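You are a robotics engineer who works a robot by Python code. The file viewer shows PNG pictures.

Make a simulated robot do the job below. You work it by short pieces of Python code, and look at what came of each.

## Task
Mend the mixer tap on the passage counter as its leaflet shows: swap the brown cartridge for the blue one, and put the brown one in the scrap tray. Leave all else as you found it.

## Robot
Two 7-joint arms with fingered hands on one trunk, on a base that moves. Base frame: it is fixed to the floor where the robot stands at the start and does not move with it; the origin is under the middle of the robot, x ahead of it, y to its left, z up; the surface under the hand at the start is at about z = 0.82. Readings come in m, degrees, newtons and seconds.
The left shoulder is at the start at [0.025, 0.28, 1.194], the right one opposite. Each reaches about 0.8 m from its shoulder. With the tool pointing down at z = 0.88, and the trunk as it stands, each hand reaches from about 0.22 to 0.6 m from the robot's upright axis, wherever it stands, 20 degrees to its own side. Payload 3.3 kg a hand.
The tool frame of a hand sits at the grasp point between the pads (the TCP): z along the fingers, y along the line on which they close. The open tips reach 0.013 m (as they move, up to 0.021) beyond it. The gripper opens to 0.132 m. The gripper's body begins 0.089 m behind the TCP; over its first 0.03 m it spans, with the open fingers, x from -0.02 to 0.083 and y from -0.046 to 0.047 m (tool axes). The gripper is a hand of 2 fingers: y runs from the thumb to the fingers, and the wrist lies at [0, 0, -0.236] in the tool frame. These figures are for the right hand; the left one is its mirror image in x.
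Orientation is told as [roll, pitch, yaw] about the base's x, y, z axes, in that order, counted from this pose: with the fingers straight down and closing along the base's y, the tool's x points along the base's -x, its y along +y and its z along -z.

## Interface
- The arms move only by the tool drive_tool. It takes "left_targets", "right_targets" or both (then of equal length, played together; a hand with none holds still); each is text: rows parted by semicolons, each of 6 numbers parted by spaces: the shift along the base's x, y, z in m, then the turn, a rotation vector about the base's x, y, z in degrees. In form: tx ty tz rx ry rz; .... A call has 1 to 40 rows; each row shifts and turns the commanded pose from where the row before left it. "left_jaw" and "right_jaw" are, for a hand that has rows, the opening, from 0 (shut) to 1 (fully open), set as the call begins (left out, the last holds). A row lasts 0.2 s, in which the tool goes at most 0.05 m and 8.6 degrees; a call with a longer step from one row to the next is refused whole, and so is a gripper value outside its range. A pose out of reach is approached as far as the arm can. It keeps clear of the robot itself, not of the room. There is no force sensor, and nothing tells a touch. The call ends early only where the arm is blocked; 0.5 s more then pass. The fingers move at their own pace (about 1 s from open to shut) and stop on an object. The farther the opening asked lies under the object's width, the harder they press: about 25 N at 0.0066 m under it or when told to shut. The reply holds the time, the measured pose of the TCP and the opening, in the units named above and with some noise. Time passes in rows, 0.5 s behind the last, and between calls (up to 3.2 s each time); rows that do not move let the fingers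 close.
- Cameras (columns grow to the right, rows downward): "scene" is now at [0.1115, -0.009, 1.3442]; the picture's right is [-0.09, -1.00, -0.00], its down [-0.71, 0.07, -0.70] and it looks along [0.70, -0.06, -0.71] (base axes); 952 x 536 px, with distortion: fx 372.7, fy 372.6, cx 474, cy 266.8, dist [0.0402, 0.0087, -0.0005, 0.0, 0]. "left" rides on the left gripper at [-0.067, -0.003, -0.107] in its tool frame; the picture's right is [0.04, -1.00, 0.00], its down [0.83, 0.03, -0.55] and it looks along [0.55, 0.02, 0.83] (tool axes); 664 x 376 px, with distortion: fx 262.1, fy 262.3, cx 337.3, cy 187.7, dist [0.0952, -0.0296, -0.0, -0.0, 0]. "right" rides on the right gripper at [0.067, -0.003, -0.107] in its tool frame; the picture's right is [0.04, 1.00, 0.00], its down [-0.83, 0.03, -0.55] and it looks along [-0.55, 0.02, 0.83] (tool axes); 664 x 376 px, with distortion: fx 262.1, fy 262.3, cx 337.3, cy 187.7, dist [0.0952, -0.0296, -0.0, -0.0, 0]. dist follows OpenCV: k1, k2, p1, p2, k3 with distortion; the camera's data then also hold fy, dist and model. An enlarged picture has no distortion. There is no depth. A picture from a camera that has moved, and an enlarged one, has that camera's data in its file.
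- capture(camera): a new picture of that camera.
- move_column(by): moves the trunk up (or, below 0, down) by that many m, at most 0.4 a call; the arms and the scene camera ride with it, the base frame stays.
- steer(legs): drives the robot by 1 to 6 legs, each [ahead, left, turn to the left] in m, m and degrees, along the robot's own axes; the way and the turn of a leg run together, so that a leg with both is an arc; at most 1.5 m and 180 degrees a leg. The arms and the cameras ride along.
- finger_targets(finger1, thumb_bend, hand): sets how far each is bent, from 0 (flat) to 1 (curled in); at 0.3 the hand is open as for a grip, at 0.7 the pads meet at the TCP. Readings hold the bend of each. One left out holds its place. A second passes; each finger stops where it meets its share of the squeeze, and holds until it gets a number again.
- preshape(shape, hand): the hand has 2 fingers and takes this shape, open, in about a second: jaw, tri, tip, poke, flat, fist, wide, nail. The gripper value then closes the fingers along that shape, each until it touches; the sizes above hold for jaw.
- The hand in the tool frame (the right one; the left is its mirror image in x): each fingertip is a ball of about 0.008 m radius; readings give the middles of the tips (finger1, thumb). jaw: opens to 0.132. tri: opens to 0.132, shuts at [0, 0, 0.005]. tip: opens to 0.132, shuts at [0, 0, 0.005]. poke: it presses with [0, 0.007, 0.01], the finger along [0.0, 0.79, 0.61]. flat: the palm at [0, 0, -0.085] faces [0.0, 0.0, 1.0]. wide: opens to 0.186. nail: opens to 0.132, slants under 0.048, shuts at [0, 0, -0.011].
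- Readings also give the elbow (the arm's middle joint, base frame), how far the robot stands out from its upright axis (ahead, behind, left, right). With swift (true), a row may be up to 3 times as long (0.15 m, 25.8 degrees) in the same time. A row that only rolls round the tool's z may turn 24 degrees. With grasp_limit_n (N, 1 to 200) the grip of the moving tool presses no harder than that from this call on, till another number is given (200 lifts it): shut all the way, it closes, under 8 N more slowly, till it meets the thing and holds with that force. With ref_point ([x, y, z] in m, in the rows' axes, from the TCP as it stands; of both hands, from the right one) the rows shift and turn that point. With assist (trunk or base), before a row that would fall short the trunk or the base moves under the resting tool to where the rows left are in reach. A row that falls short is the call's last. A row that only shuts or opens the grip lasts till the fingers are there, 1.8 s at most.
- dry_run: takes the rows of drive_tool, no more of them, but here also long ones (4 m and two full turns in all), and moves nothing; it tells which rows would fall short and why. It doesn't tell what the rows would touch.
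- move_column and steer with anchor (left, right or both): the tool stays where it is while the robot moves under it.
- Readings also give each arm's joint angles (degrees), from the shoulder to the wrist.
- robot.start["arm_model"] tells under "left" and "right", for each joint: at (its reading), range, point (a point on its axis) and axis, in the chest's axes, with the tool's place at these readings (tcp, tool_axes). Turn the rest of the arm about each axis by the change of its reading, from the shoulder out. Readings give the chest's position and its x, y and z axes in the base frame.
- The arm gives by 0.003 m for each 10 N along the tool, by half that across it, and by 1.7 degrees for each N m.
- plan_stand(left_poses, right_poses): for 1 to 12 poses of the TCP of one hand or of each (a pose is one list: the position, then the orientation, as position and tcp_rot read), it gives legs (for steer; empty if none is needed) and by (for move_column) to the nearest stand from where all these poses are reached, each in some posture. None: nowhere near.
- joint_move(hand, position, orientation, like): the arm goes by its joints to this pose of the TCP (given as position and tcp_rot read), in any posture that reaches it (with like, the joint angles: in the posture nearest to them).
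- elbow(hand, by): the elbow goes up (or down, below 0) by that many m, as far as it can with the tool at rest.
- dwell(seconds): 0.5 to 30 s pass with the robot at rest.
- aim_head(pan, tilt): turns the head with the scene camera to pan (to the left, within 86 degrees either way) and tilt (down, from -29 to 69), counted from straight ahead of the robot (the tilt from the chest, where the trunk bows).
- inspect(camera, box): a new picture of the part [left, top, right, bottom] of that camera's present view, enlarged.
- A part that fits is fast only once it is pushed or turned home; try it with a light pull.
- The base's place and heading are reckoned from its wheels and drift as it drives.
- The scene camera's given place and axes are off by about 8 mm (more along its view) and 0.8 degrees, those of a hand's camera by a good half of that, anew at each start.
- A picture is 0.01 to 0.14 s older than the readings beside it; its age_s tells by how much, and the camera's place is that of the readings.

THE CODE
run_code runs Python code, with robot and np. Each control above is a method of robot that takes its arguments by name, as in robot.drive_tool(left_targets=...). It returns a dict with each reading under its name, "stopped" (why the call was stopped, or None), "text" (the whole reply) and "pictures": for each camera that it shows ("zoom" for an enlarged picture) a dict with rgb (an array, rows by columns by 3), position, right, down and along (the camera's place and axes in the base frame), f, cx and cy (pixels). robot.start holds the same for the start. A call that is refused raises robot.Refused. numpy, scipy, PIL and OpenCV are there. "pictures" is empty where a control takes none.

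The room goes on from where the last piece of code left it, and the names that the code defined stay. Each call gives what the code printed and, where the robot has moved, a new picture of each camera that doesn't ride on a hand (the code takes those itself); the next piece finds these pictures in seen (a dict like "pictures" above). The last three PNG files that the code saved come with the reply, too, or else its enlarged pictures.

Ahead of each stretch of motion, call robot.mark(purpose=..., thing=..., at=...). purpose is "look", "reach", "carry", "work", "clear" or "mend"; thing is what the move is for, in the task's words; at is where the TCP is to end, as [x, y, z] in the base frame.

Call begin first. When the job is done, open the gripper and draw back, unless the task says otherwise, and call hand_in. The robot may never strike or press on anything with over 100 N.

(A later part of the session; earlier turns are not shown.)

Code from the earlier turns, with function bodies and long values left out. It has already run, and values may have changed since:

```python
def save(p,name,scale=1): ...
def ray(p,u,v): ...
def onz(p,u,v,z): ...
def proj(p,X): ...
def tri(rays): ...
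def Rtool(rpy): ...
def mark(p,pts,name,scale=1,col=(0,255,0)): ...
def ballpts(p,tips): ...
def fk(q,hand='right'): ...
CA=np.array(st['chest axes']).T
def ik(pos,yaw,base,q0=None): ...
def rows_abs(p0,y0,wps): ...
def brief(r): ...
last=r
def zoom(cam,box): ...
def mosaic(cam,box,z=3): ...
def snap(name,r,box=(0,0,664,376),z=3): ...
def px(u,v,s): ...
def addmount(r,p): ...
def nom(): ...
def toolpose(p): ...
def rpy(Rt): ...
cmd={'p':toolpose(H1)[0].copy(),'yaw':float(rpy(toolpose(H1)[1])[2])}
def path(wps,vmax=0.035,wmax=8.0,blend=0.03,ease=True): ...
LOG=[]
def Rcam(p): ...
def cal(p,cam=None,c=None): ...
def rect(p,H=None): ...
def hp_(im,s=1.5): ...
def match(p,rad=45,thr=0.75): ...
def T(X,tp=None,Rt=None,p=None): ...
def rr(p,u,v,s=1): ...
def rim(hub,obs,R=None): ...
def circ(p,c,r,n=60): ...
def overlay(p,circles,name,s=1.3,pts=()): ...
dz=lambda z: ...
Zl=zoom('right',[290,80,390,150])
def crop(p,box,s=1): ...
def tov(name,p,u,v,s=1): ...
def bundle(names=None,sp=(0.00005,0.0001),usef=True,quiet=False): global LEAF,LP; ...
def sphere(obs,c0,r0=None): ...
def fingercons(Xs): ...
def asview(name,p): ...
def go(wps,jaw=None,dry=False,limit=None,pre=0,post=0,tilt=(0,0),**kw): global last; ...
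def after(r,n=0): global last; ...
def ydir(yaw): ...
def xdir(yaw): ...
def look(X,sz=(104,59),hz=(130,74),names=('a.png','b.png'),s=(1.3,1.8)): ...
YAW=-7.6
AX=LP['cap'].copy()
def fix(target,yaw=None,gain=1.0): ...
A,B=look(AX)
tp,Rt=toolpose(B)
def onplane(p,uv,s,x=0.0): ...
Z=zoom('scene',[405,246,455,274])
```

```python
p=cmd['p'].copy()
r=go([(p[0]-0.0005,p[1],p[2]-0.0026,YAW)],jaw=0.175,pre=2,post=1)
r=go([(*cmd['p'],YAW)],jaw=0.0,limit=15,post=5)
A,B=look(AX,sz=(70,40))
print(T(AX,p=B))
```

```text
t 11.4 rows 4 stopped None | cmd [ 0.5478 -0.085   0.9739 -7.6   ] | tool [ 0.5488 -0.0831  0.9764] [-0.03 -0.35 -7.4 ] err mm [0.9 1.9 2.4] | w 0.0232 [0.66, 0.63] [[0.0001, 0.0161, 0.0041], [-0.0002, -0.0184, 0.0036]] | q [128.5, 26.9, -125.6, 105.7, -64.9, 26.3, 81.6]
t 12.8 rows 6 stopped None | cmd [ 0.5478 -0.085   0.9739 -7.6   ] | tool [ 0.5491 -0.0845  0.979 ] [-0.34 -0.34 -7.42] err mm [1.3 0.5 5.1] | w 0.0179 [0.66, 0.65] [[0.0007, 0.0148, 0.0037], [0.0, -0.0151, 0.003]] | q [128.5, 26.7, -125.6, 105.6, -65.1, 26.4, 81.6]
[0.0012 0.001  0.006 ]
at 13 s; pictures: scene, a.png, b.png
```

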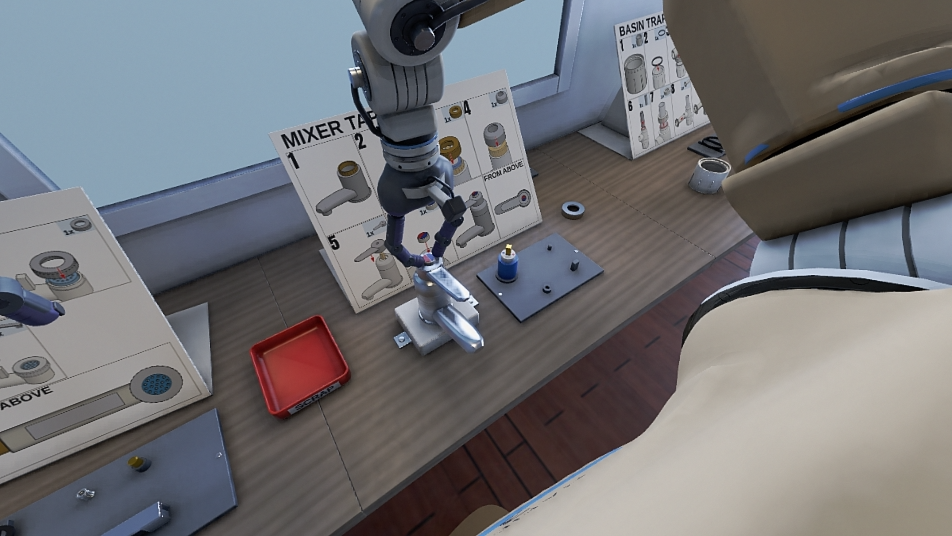

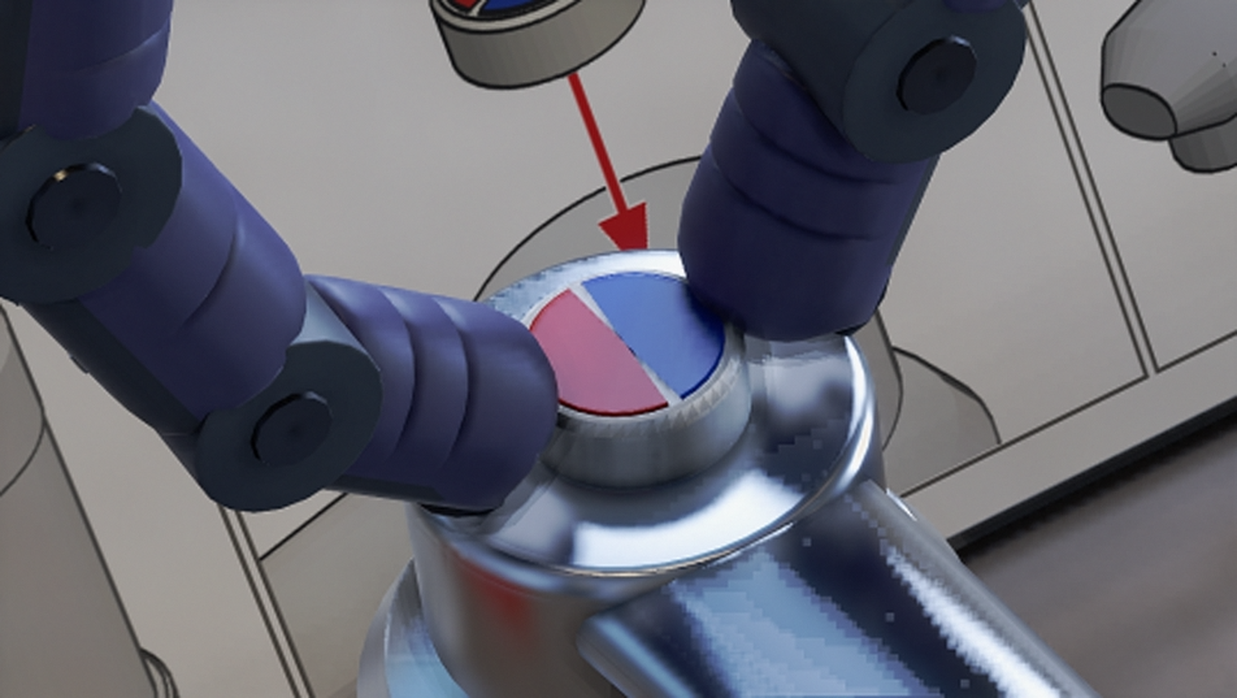

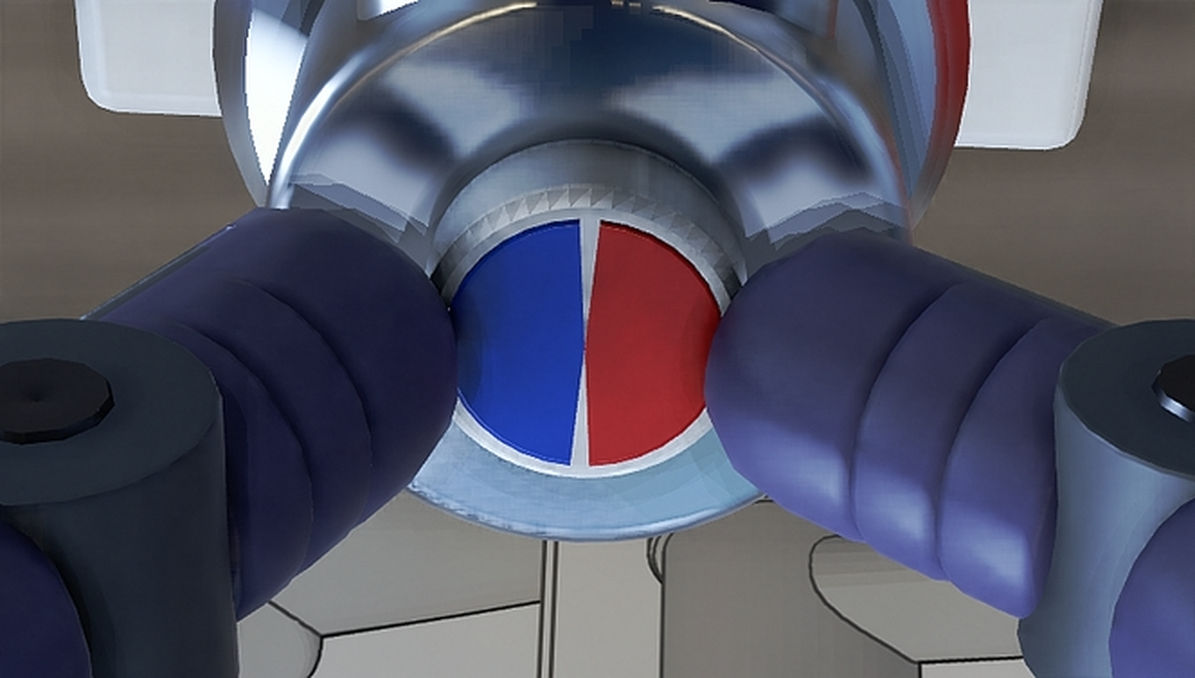

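```python
print(last['text'])
for l in LOG: 
    p,R_,_=fk(l[6]); print(l[0],l[1],l[2],CA@p,l[2]-CA@p,l[4],l[5])
tp,Rt=toolpose(B)
for k,obs in {'T':[(B,1.8,[(320,210),(370,228),(415,262),(445,305),(457,350),(452,405)]),(A,1.3,[(679,230),(684,275),(712,315),(770,339),(820,337)])],
              'F':[(B,1.8,[(845,228),(800,240),(750,283),(714,335),(706,380),(711,425),(735,470)]),(A,1.3,[(520,322),(545,355),(557,398),(549,440),(520,482)])]}.items():
    x,e=sphere(obs,tp+Rt@np.array([0,0.016*(1 if k=='F' else -1),0.004]),0.008); print(k,x[:3],T(x[:3],tp,Rt),e)
Z1=zoom('right',[300,140,350,185]); save(Z1,'a.png',1.6)
Z2=zoom('right',[335,140,385,185]); save(Z2,'b.png',1.6)
Z3=zoom('scene',[402,250,442,273]); save(Z3,'c.png',1.2)
```

```text
time: 12.8
left_position: [0.5432, 0.2944, 1.1401]
left_tcp_rot: [0.1, 0.2, -0.2]
left_width: 0.132
left_shape: jaw
left_bend: [0.3, 0.3]
left_fingertips: [[0.0007, 0.0743, 0.0052], [0.0003, -0.0751, 0.0057]]
left_joint angles: [142.2, 3.8, -115.2, 78.5, -83.9, 53.1, -114.3]
left_elbow: [0.374, 0.4351, 1.4111]
right_position: [0.5494, -0.0838, 0.9779]
right_tcp_rot: [-0.3, -0.3, -7.4]
right_width: 0.0179
right_shape: jaw
right_bend: [0.66, 0.65]
right_fingertips: [[0.0007, 0.0148, 0.0037], [0.0, -0.0151, 0.003]]
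right_joint angles: [128.5, 26.7, -125.6, 105.6, -65.1, 26.4, 81.6]
right_elbow: [0.405, -0.2307, 1.3438]
right joints allow a turn about the tool's z of: [90.0, -260.0]
trunk travel left (down, up): [-0.475, 0.286]
robot x, y, heading: [0.1527, 0.1634, 0.0]
stands out: [0.479, 0.311, 0.344, 0.461]
chest position: [0.1632, 0.1626, 1.192]
chest axes: [[0.9996, -0.0028, -0.0292], [0.0028, 1.0, 0.0005], [0.0292, -0.0006, 0.9996]]
head pan, tilt: [-42.0, 47.1]
5.8 [ 0.547 -0.088  1.05  -7.3  ] [ 0.5442 -0.0867  1.051 ] [ 0.3772 -0.2467 -0.1385] [0.167  0.16   1.1895] 0.036 [[0.0003, 0.0183, 0.0033], [-0.0006, -0.0289, 0.0039]]
7.3 [ 0.5492 -0.0807  0.9795 -7.6   ] [ 0.5503 -0.0783  0.981 ] [ 0.3829 -0.2397 -0.2091] [0.1674 0.1614 1.1901] 0.04 [[-0.0003, 0.0276, 0.005], [0.0, -0.028, 0.0047]]
8.4 [ 0.5469 -0.0857  0.977  -7.6   ] [ 0.5467 -0.084   0.9783] [ 0.3809 -0.245  -0.2109] [0.1657 0.1611 1.1892] 0.0286 [[0.0003, 0.0196, 0.0037], [0.0002, -0.0225, 0.0052]]
9.7 [ 0.5483 -0.085   0.9765 -7.6   ] [ 0.5489 -0.0837  0.9784] [ 0.3822 -0.2435 -0.2111] [0.1667 0.1598 1.1895] 0.017 [[-0.0001, 0.0146, 0.0039], [-0.0001, -0.0165, 0.0034]]
11.4 [ 0.5478 -0.085   0.9739 -7.6   ] [ 0.5488 -0.0831  0.9764] [ 0.3829 -0.2444 -0.212 ] [0.1659 0.1613 1.1884] 0.0232 [[0.0001, 0.0161, 0.0041], [-0.0002, -0.0184, 0.0036]]
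12.8 [ 0.5478 -0.085   0.9739 -7.6   ] [ 0.5491 -0.0845  0.979 ] [ 0.3827 -0.2447 -0.2119] [0.1665 0.1603 1.1909] 0.0179 [[0.0007, 0.0148, 0.0037], [0.0, -0.0151, 0.003]]
T [ 0.5473 -0.0988  0.9745] [ 0.     -0.0145  0.0046] [ 0.41  0.04 -0.14 -0.12 -0.09 -0.03  0.26  0.22  0.03 -0.26  0.1 ]
F [ 0.5512 -0.0692  0.9742] [-0.      0.0154  0.0047] [ 0.38  0.2  -0.3  -0.05  0.02  0.17  0.22  0.07 -0.09 -0.08 -0.14  0.02]
at 13 s; pictures: a.png, b.png, c.png
```

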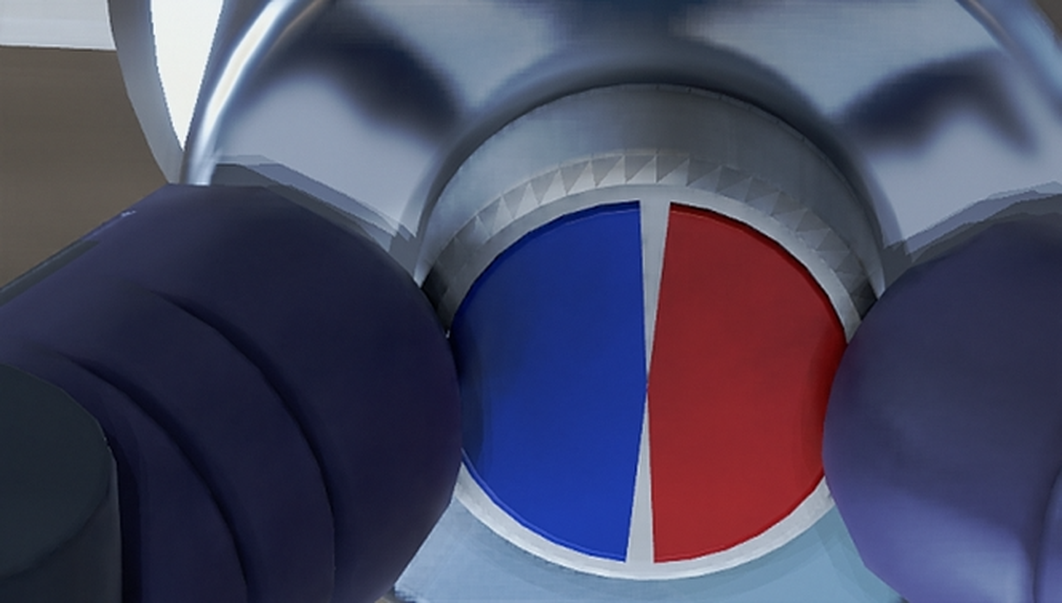

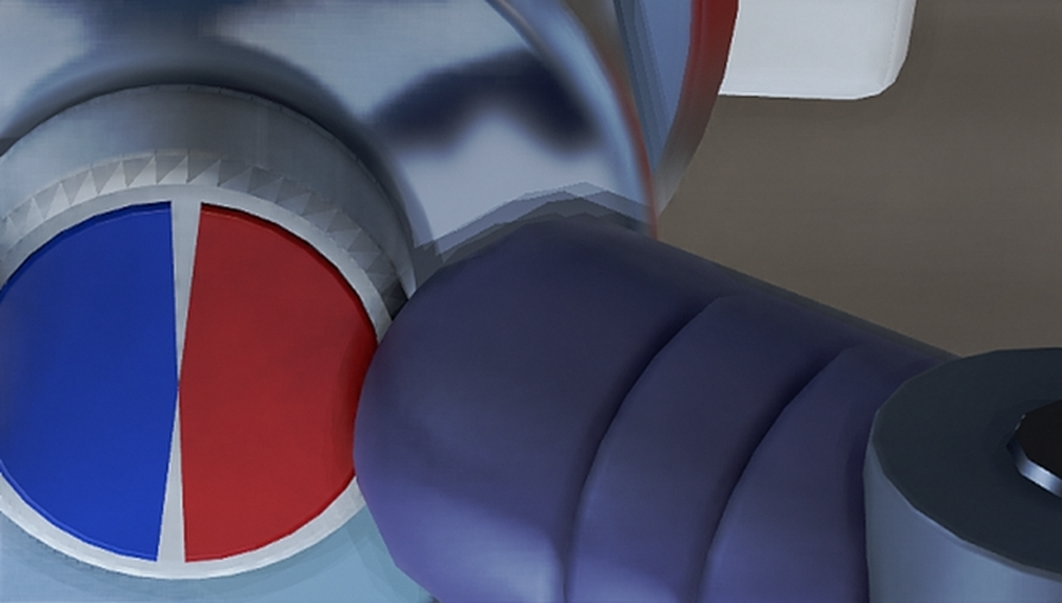

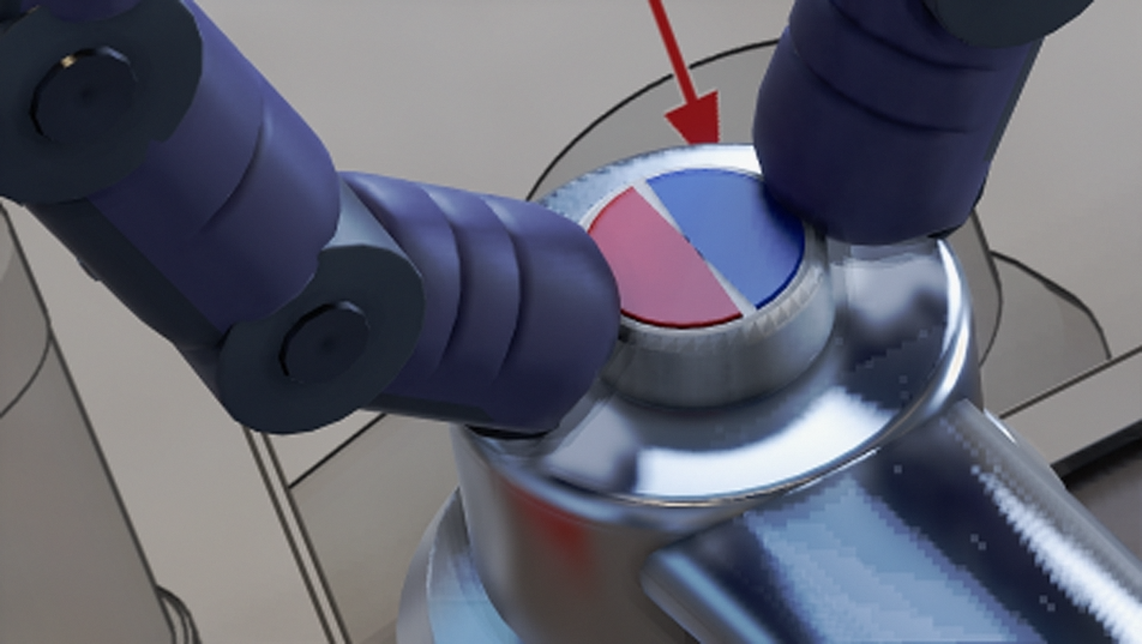

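```python
B_capseated=B; A_capseated=A
m=snap('h4',last); m['ob']=match(m)
robot.mark(purpose='work',thing='cap of the mixer tap',at=[0.548,-0.084,1.0])
p=cmd['p'].copy()
r=go([(p[0],p[1],p[2]+0.024,YAW)],vmax=0.004,post=2)
A,B=look(AX+[0,0,0.01],sz=(90,51))
```

```text
matches 73 rms px 0.16
t 15.2 rows 10 stopped None | cmd [ 0.5478 -0.085   0.9979 -7.6   ] | tool [ 0.5482 -0.0849  1.0001] [-0.11 -0.13 -7.37] err mm [0.4 0.1 2.2] | w 0.0 [0.71, 0.7] [[-0.0002, 0.005, 0.0051], [0.0002, -0.0056, 0.0036]] | q [132.1, 26.5, -126.3, 105.3, -65.3, 29.9, 80.9]
at 15 s; pictures: scene, a.png, b.png
```

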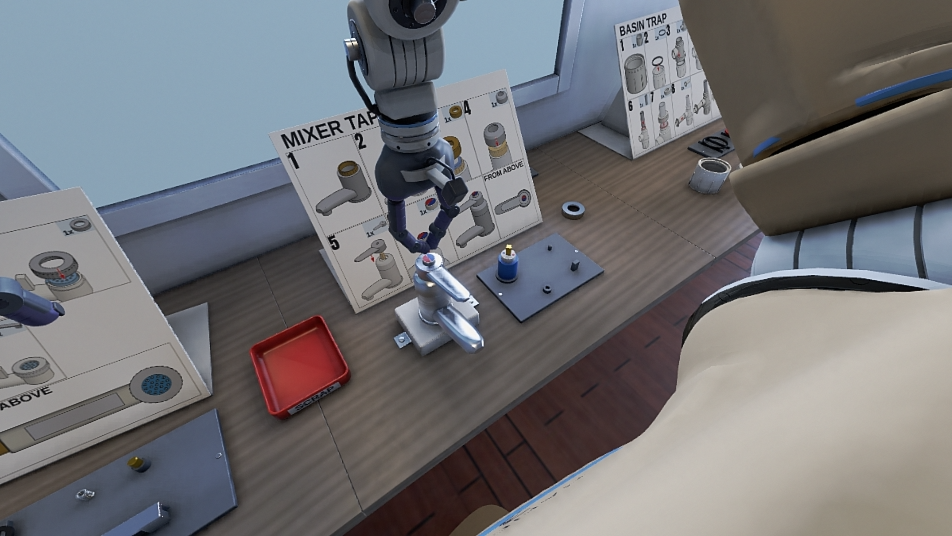

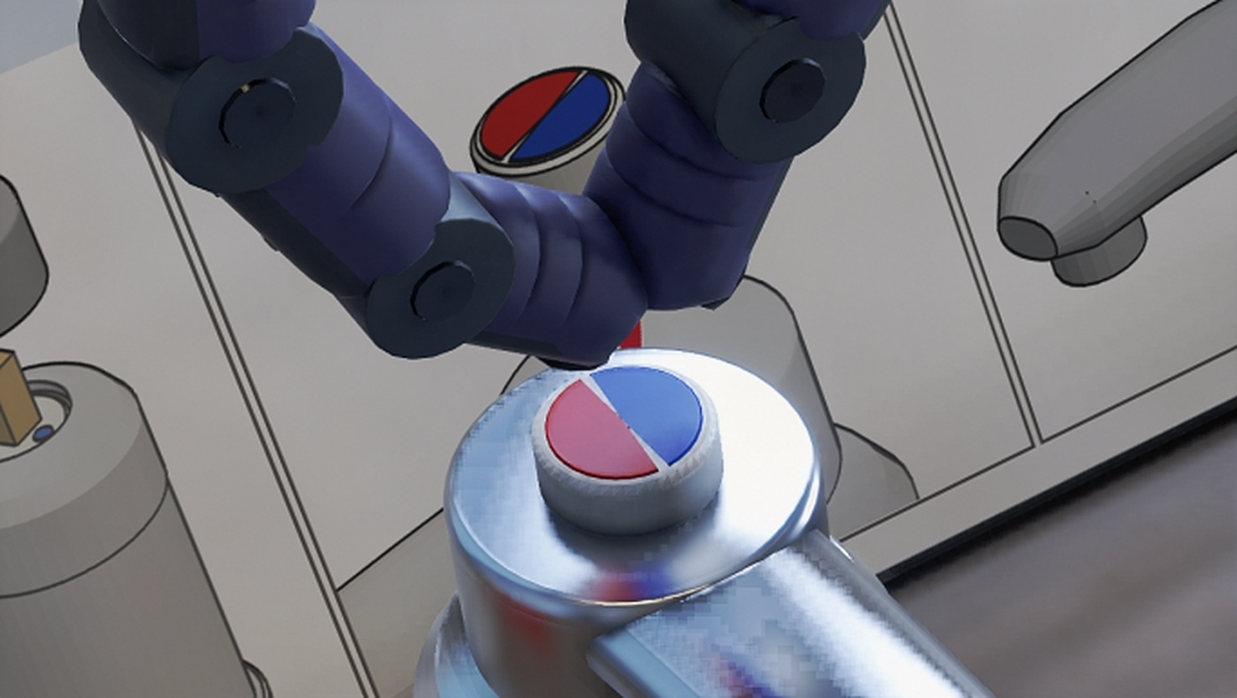

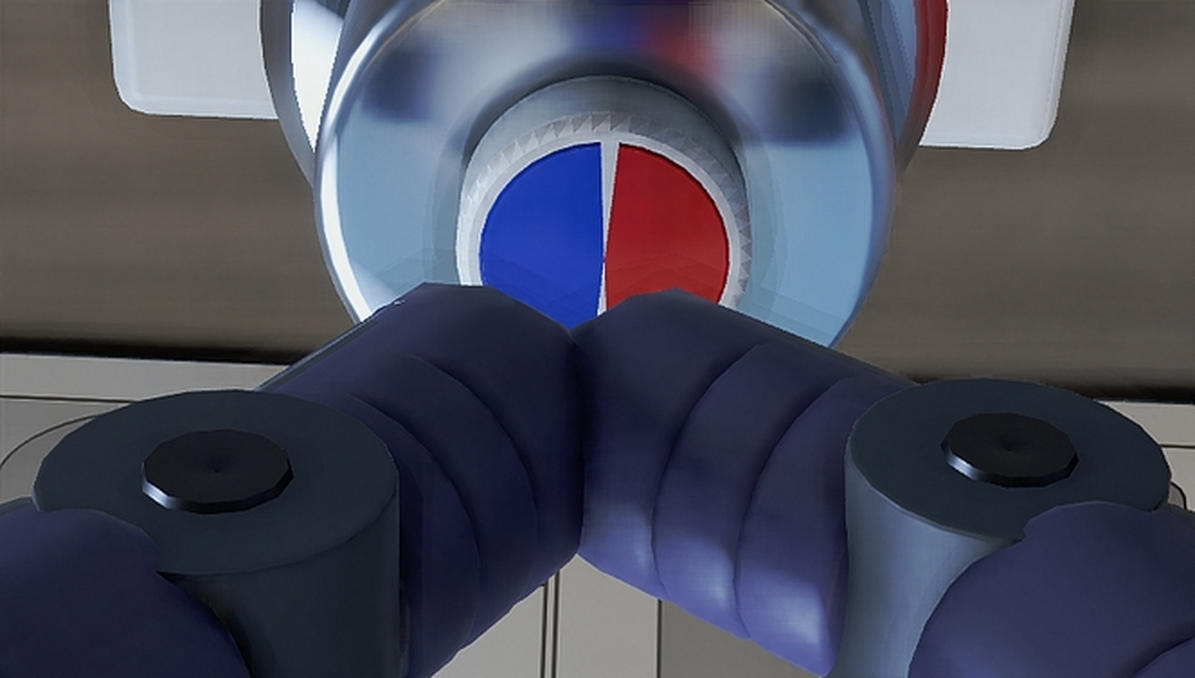

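```python
robot.mark(purpose='mend',thing='cap of the mixer tap',at=[0.548,-0.0835,0.972])
r=robot.preshape(shape='nail',hand='right'); after(r)
p=cmd['p'].copy()
r=go([(p[0],p[1]+0.001,p[2]-0.008,YAW)],jaw=0.23,post=7)
A,B=look(AX+[0,0,0.012],sz=(100,57),hz=(170,96))
```

```text
t 16.1 rows 0 stopped None | cmd [ 0.5478 -0.085   0.9979 -7.6   ] | tool [ 0.5483 -0.0849  0.9999] [-0.12 -0.12 -7.38] err mm [0.5 0.1 1.9] | w 0.1226 [0.31, 0.33] [[0.0004, 0.0721, 0.0064], [0.0006, -0.0709, 0.006]] | q [132.1, 26.5, -126.3, 105.3, -65.3, 29.9, 80.9]
t 18.3 rows 8 stopped None | cmd [ 0.5478 -0.084   0.9899 -7.6   ] | tool [ 0.548  -0.0835  0.9907] [-0.15 -0.08 -7.3 ] err mm [0.2 0.5 0.8] | w 0.0324 [0.66, 0.49] [[0.0001, 0.0218, -0.0115], [-0.0001, -0.0263, -0.0103]] | q [130.9, 26.5, -126.3, 105.6, -64.8, 28.6, 81.6]
at 18 s; pictures: scene, a.png, b.png
```

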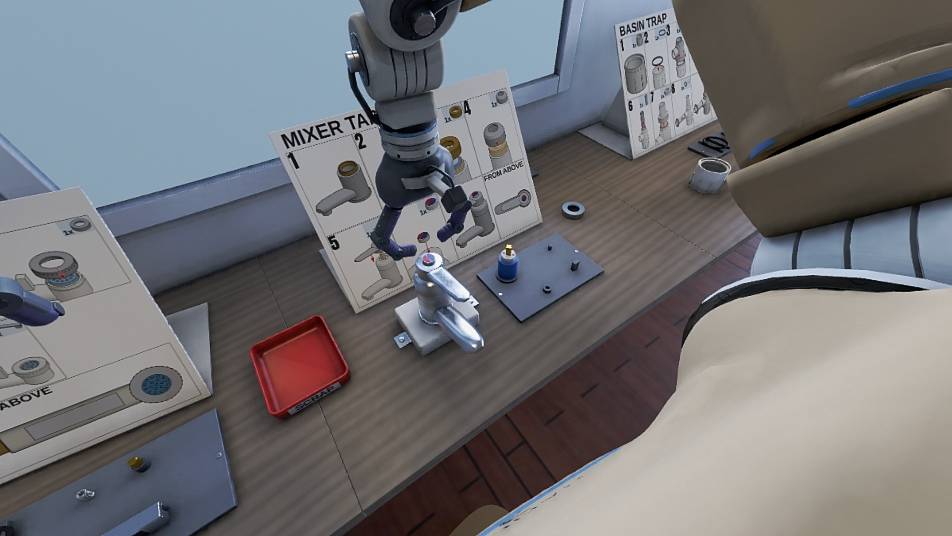

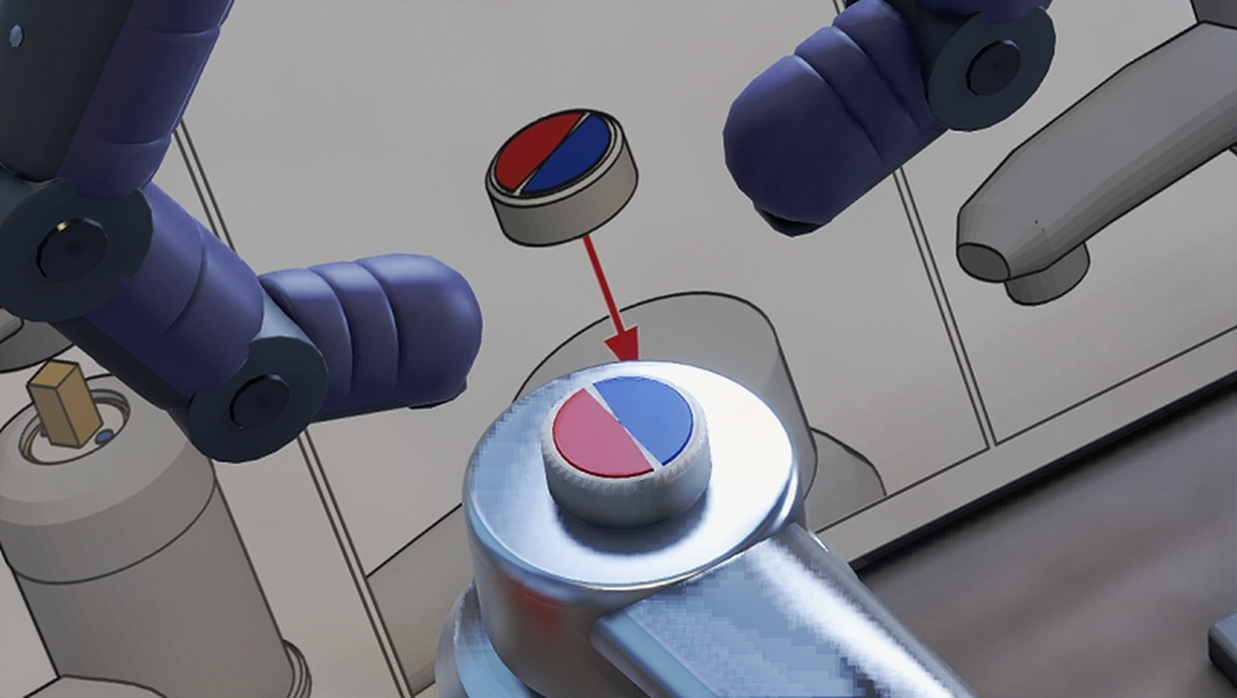

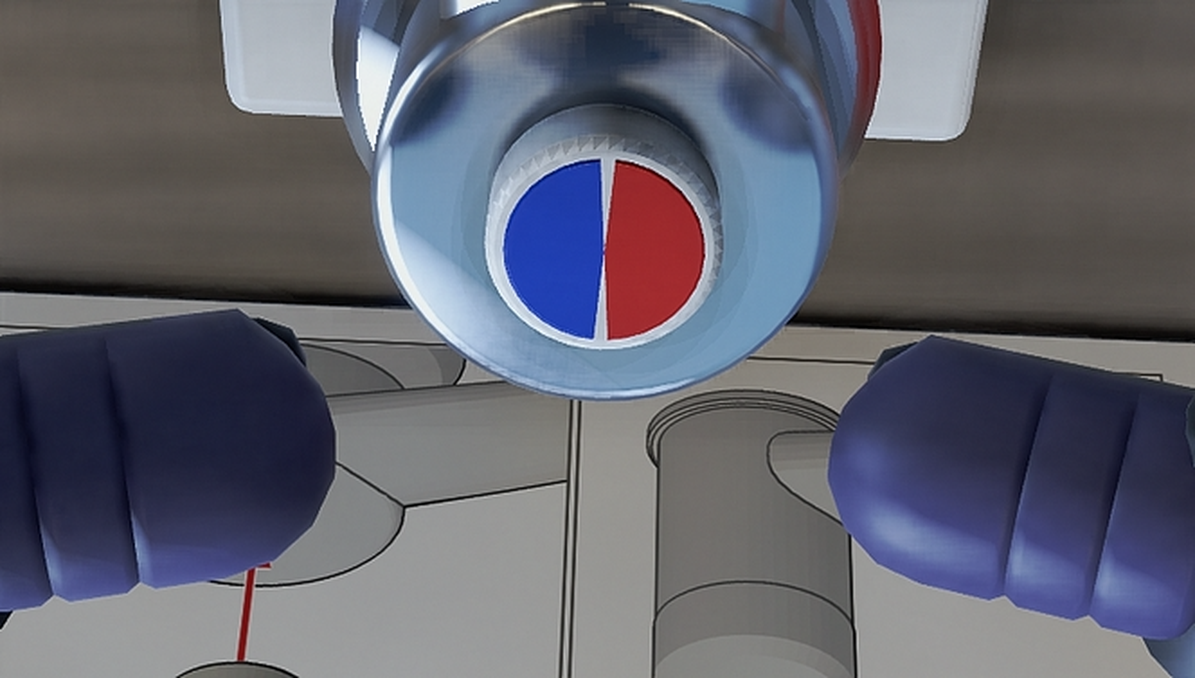

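```python
S_=robot.capture(camera='scene')['pictures']['scene']; tp,Rt=toolpose(B)
u,v=proj(cal(S_,'scene'),tp+Rt@np.array([0,0,-0.008]))
N1=zoom('scene',[u-36,v-20,u+36,v+21]); N1['cam']='scene'; save(N1,'a.png',1.4)
N2=zoom('right',[265,150,335,205]); N2['cam']='right'; save(N2,'b.png',1.6)
N3=zoom('right',[355,150,425,205]); N3['cam']='right'; save(N3,'c.png',1.6)
```

```text
at 18 s; pictures: a.png, b.png, c.png
```

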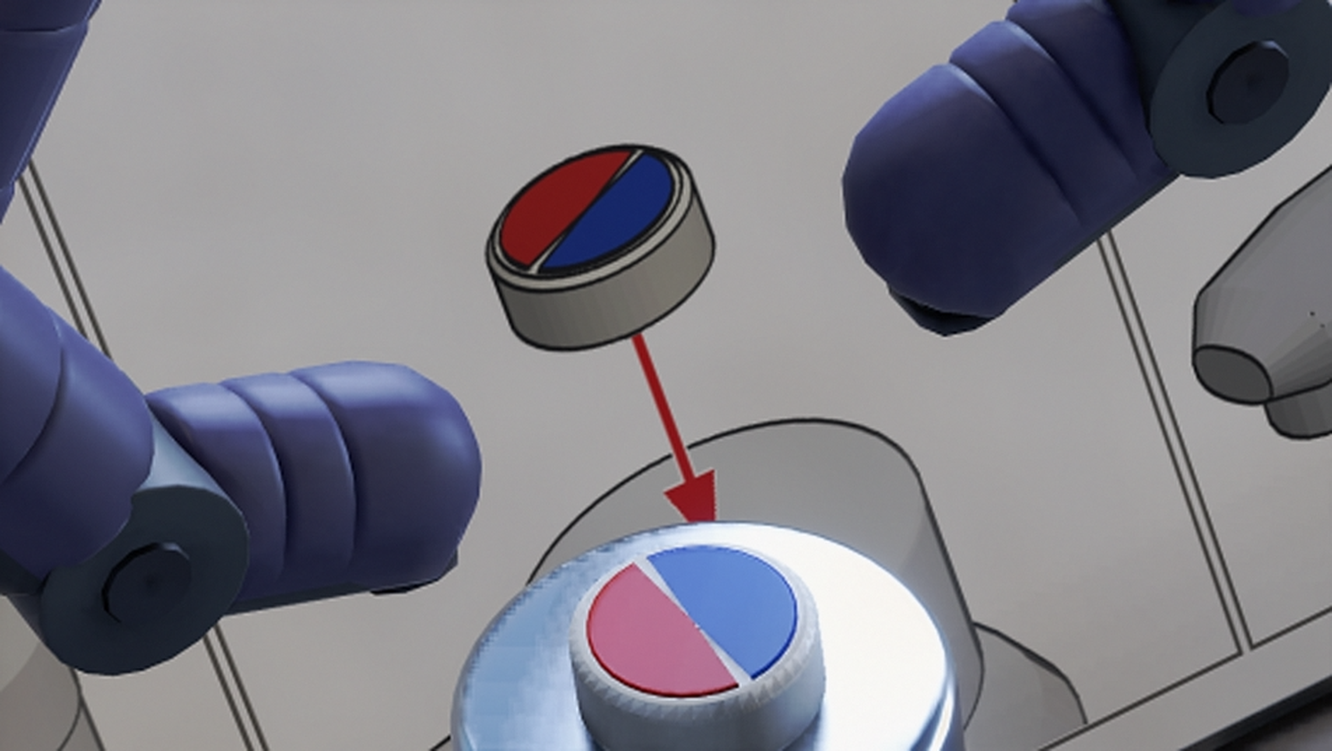

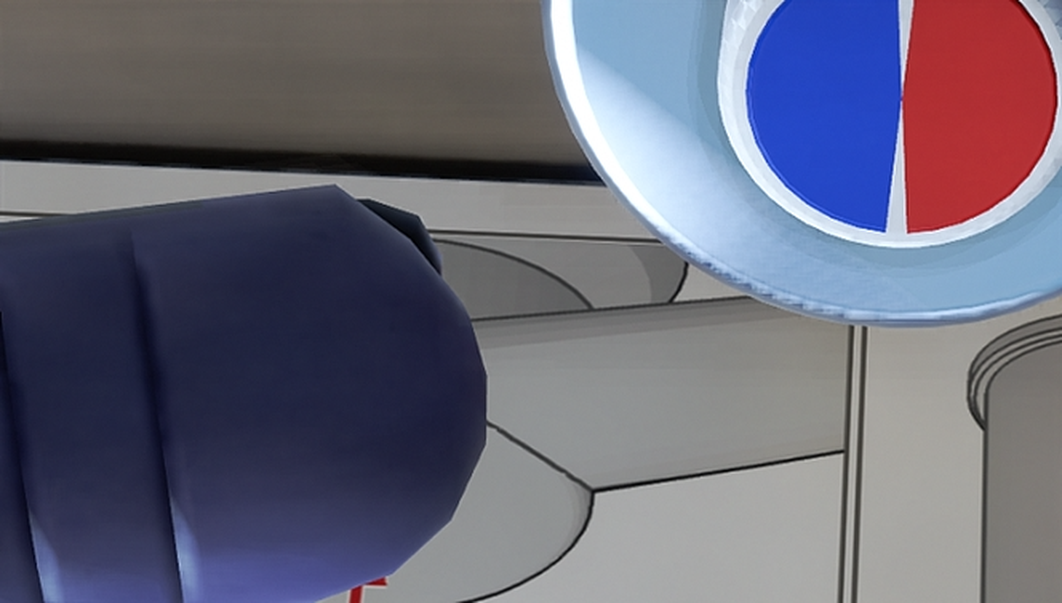

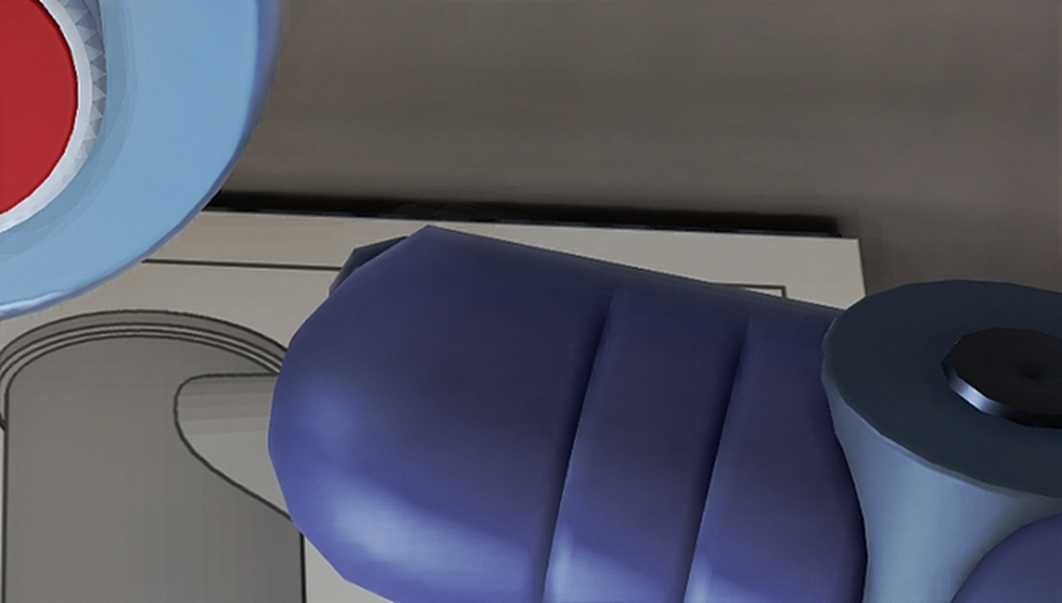

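```python
g=AX+0.0012*ydir(YAW)
r=go([fix([g[0],g[1],0.9645])],jaw=0.19,vmax=0.008,pre=1,post=3)
A,B=look(AX,sz=(70,40),hz=(140,79))
print(T(AX,p=B))
```

```text
t 20.7 rows 9 stopped None | cmd [ 0.5481 -0.0826  0.9637 -7.6   ] | tool [ 0.5492 -0.0811  0.9627] [-0.07 -0.04 -7.42] err mm [ 1.1  1.5 -1. ] | w 0.0252 [0.68, 0.52] [[0.0003, 0.0204, -0.0112], [-0.0006, -0.0208, -0.0105]] | q [127.0, 26.4, -126.5, 106.1, -63.1, 24.6, 82.6]
[ 0.0008 -0.0023 -0.0103]
at 21 s; pictures: scene, a.png, b.png
```

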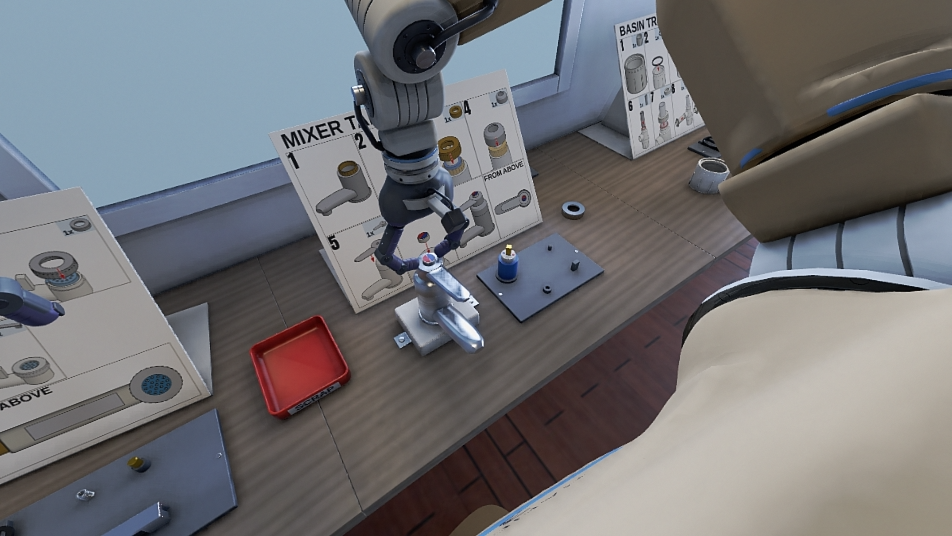

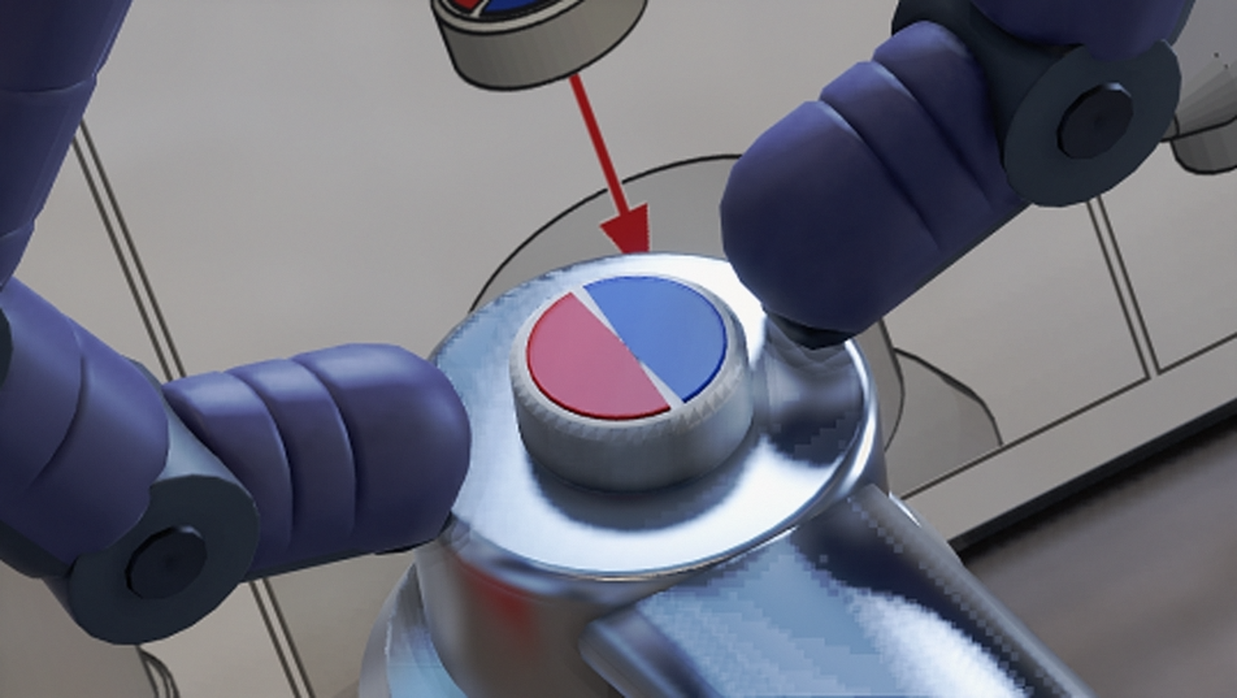

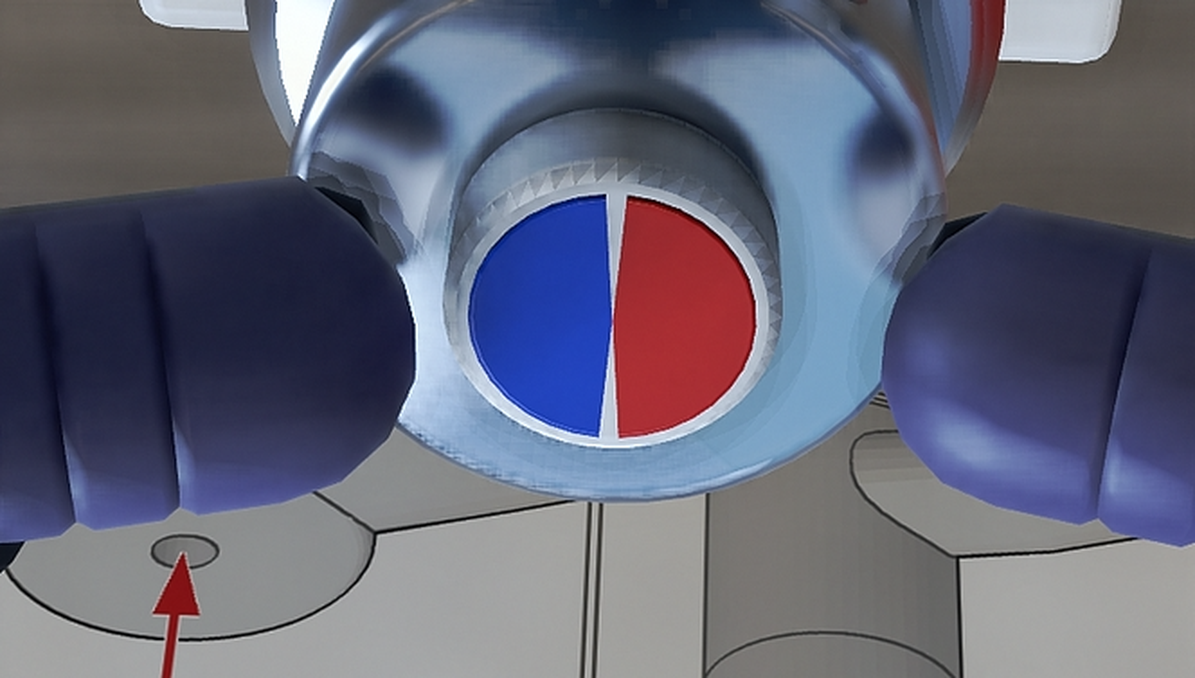

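```python
p=cmd['p']+[-0.0008,-0.0021,0.0003]
r=go([(*p,YAW)],jaw=0.0,limit=25,post=6)
A,B=look(AX,sz=(70,40),hz=(140,79))
print(T(AX,p=B))
```

```text
t 22.2 rows 7 stopped None | cmd [ 0.5473 -0.0847  0.964  -7.6   ] | tool [ 0.5485 -0.0827  0.9645] [-0.09 -0.09 -7.37] err mm [1.2 1.9 0.4] | w 0.0141 [0.72, 0.55] [[-0.0003, 0.0142, -0.0112], [0.0001, -0.0163, -0.0118]] | q [127.3, 26.7, -126.6, 106.3, -63.3, 24.7, 82.5]
[ 0.0003 -0.0006 -0.0085]
at 22 s; pictures: scene, a.png, b.png
```

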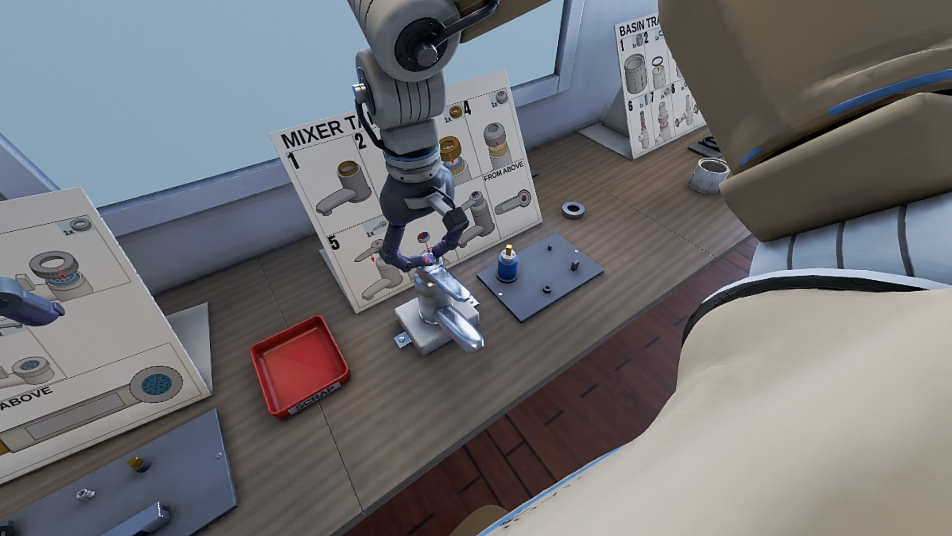

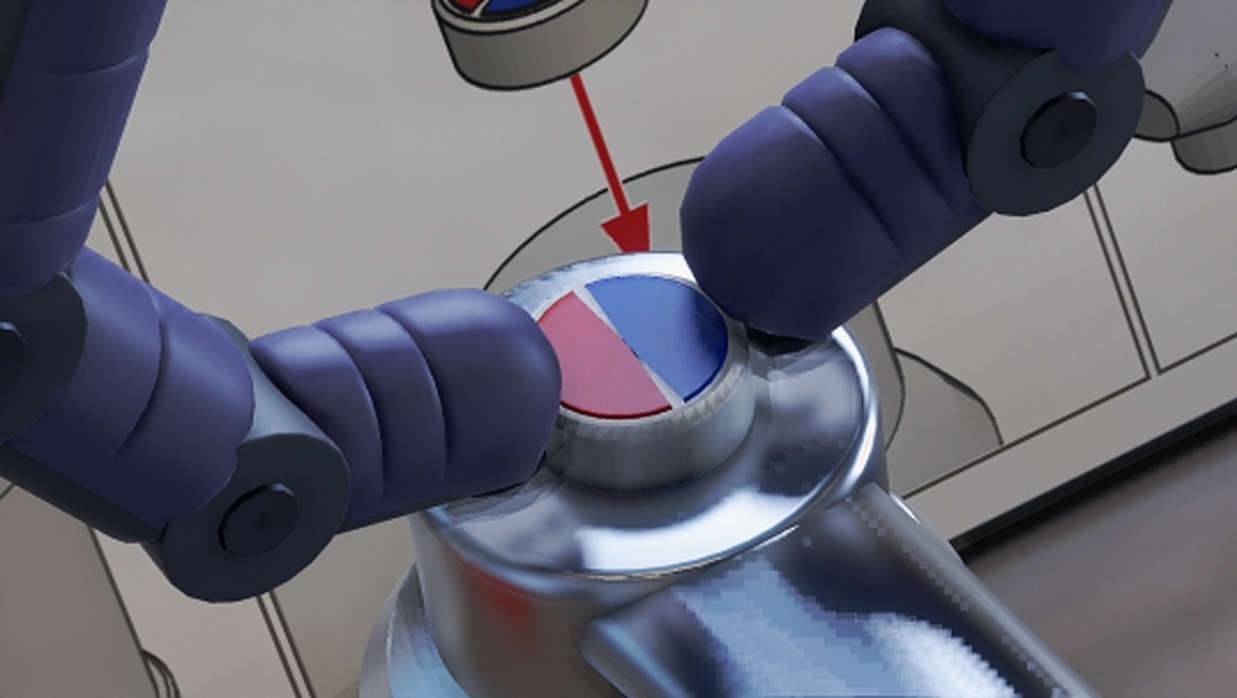

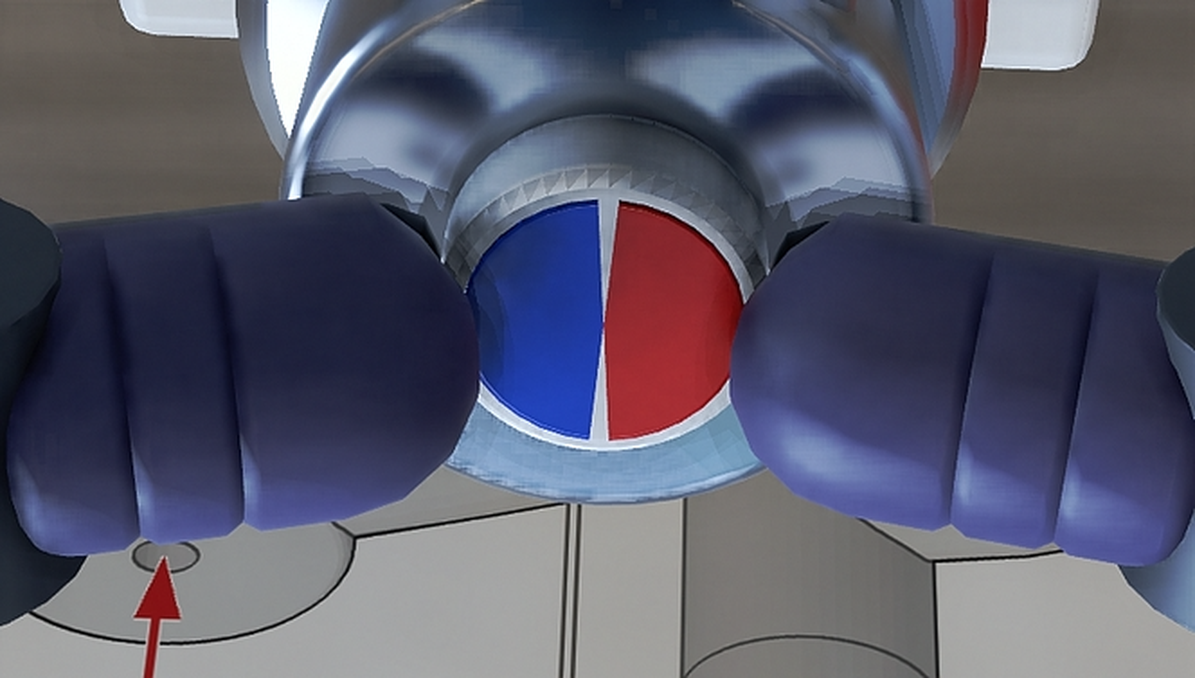

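```python
B_capseated=B; A_capseated=A; CAPCMD=cmd['p'].copy()
robot.mark(purpose='work',thing='cap of the mixer tap',at=[0.548,-0.083,0.985])
p=cmd['p']+[0,0,0.007]
r=go([(*p,YAW)],vmax=0.002,post=0)
A,B=look(AX,sz=(70,40),hz=(140,79))
print(T(AX,p=B))
```

```text
t 23.8 rows 5 stopped None | cmd [ 0.5473 -0.0847  0.971  -7.6   ] | tool [ 0.5492 -0.0838  0.9719] [-0.13 -0.14 -7.36] err mm [1.9 0.9 0.9] | w 0.0 [0.75, 0.85] [[0.0009, 0.0053, -0.0102], [-0.0004, -0.0081, -0.0111]] | q [128.1, 26.8, -126.3, 106.2, -63.9, 25.7, 82.2]
[ 0.0012  0.0003 -0.0011]
at 24 s; pictures: scene, a.png, b.png
```

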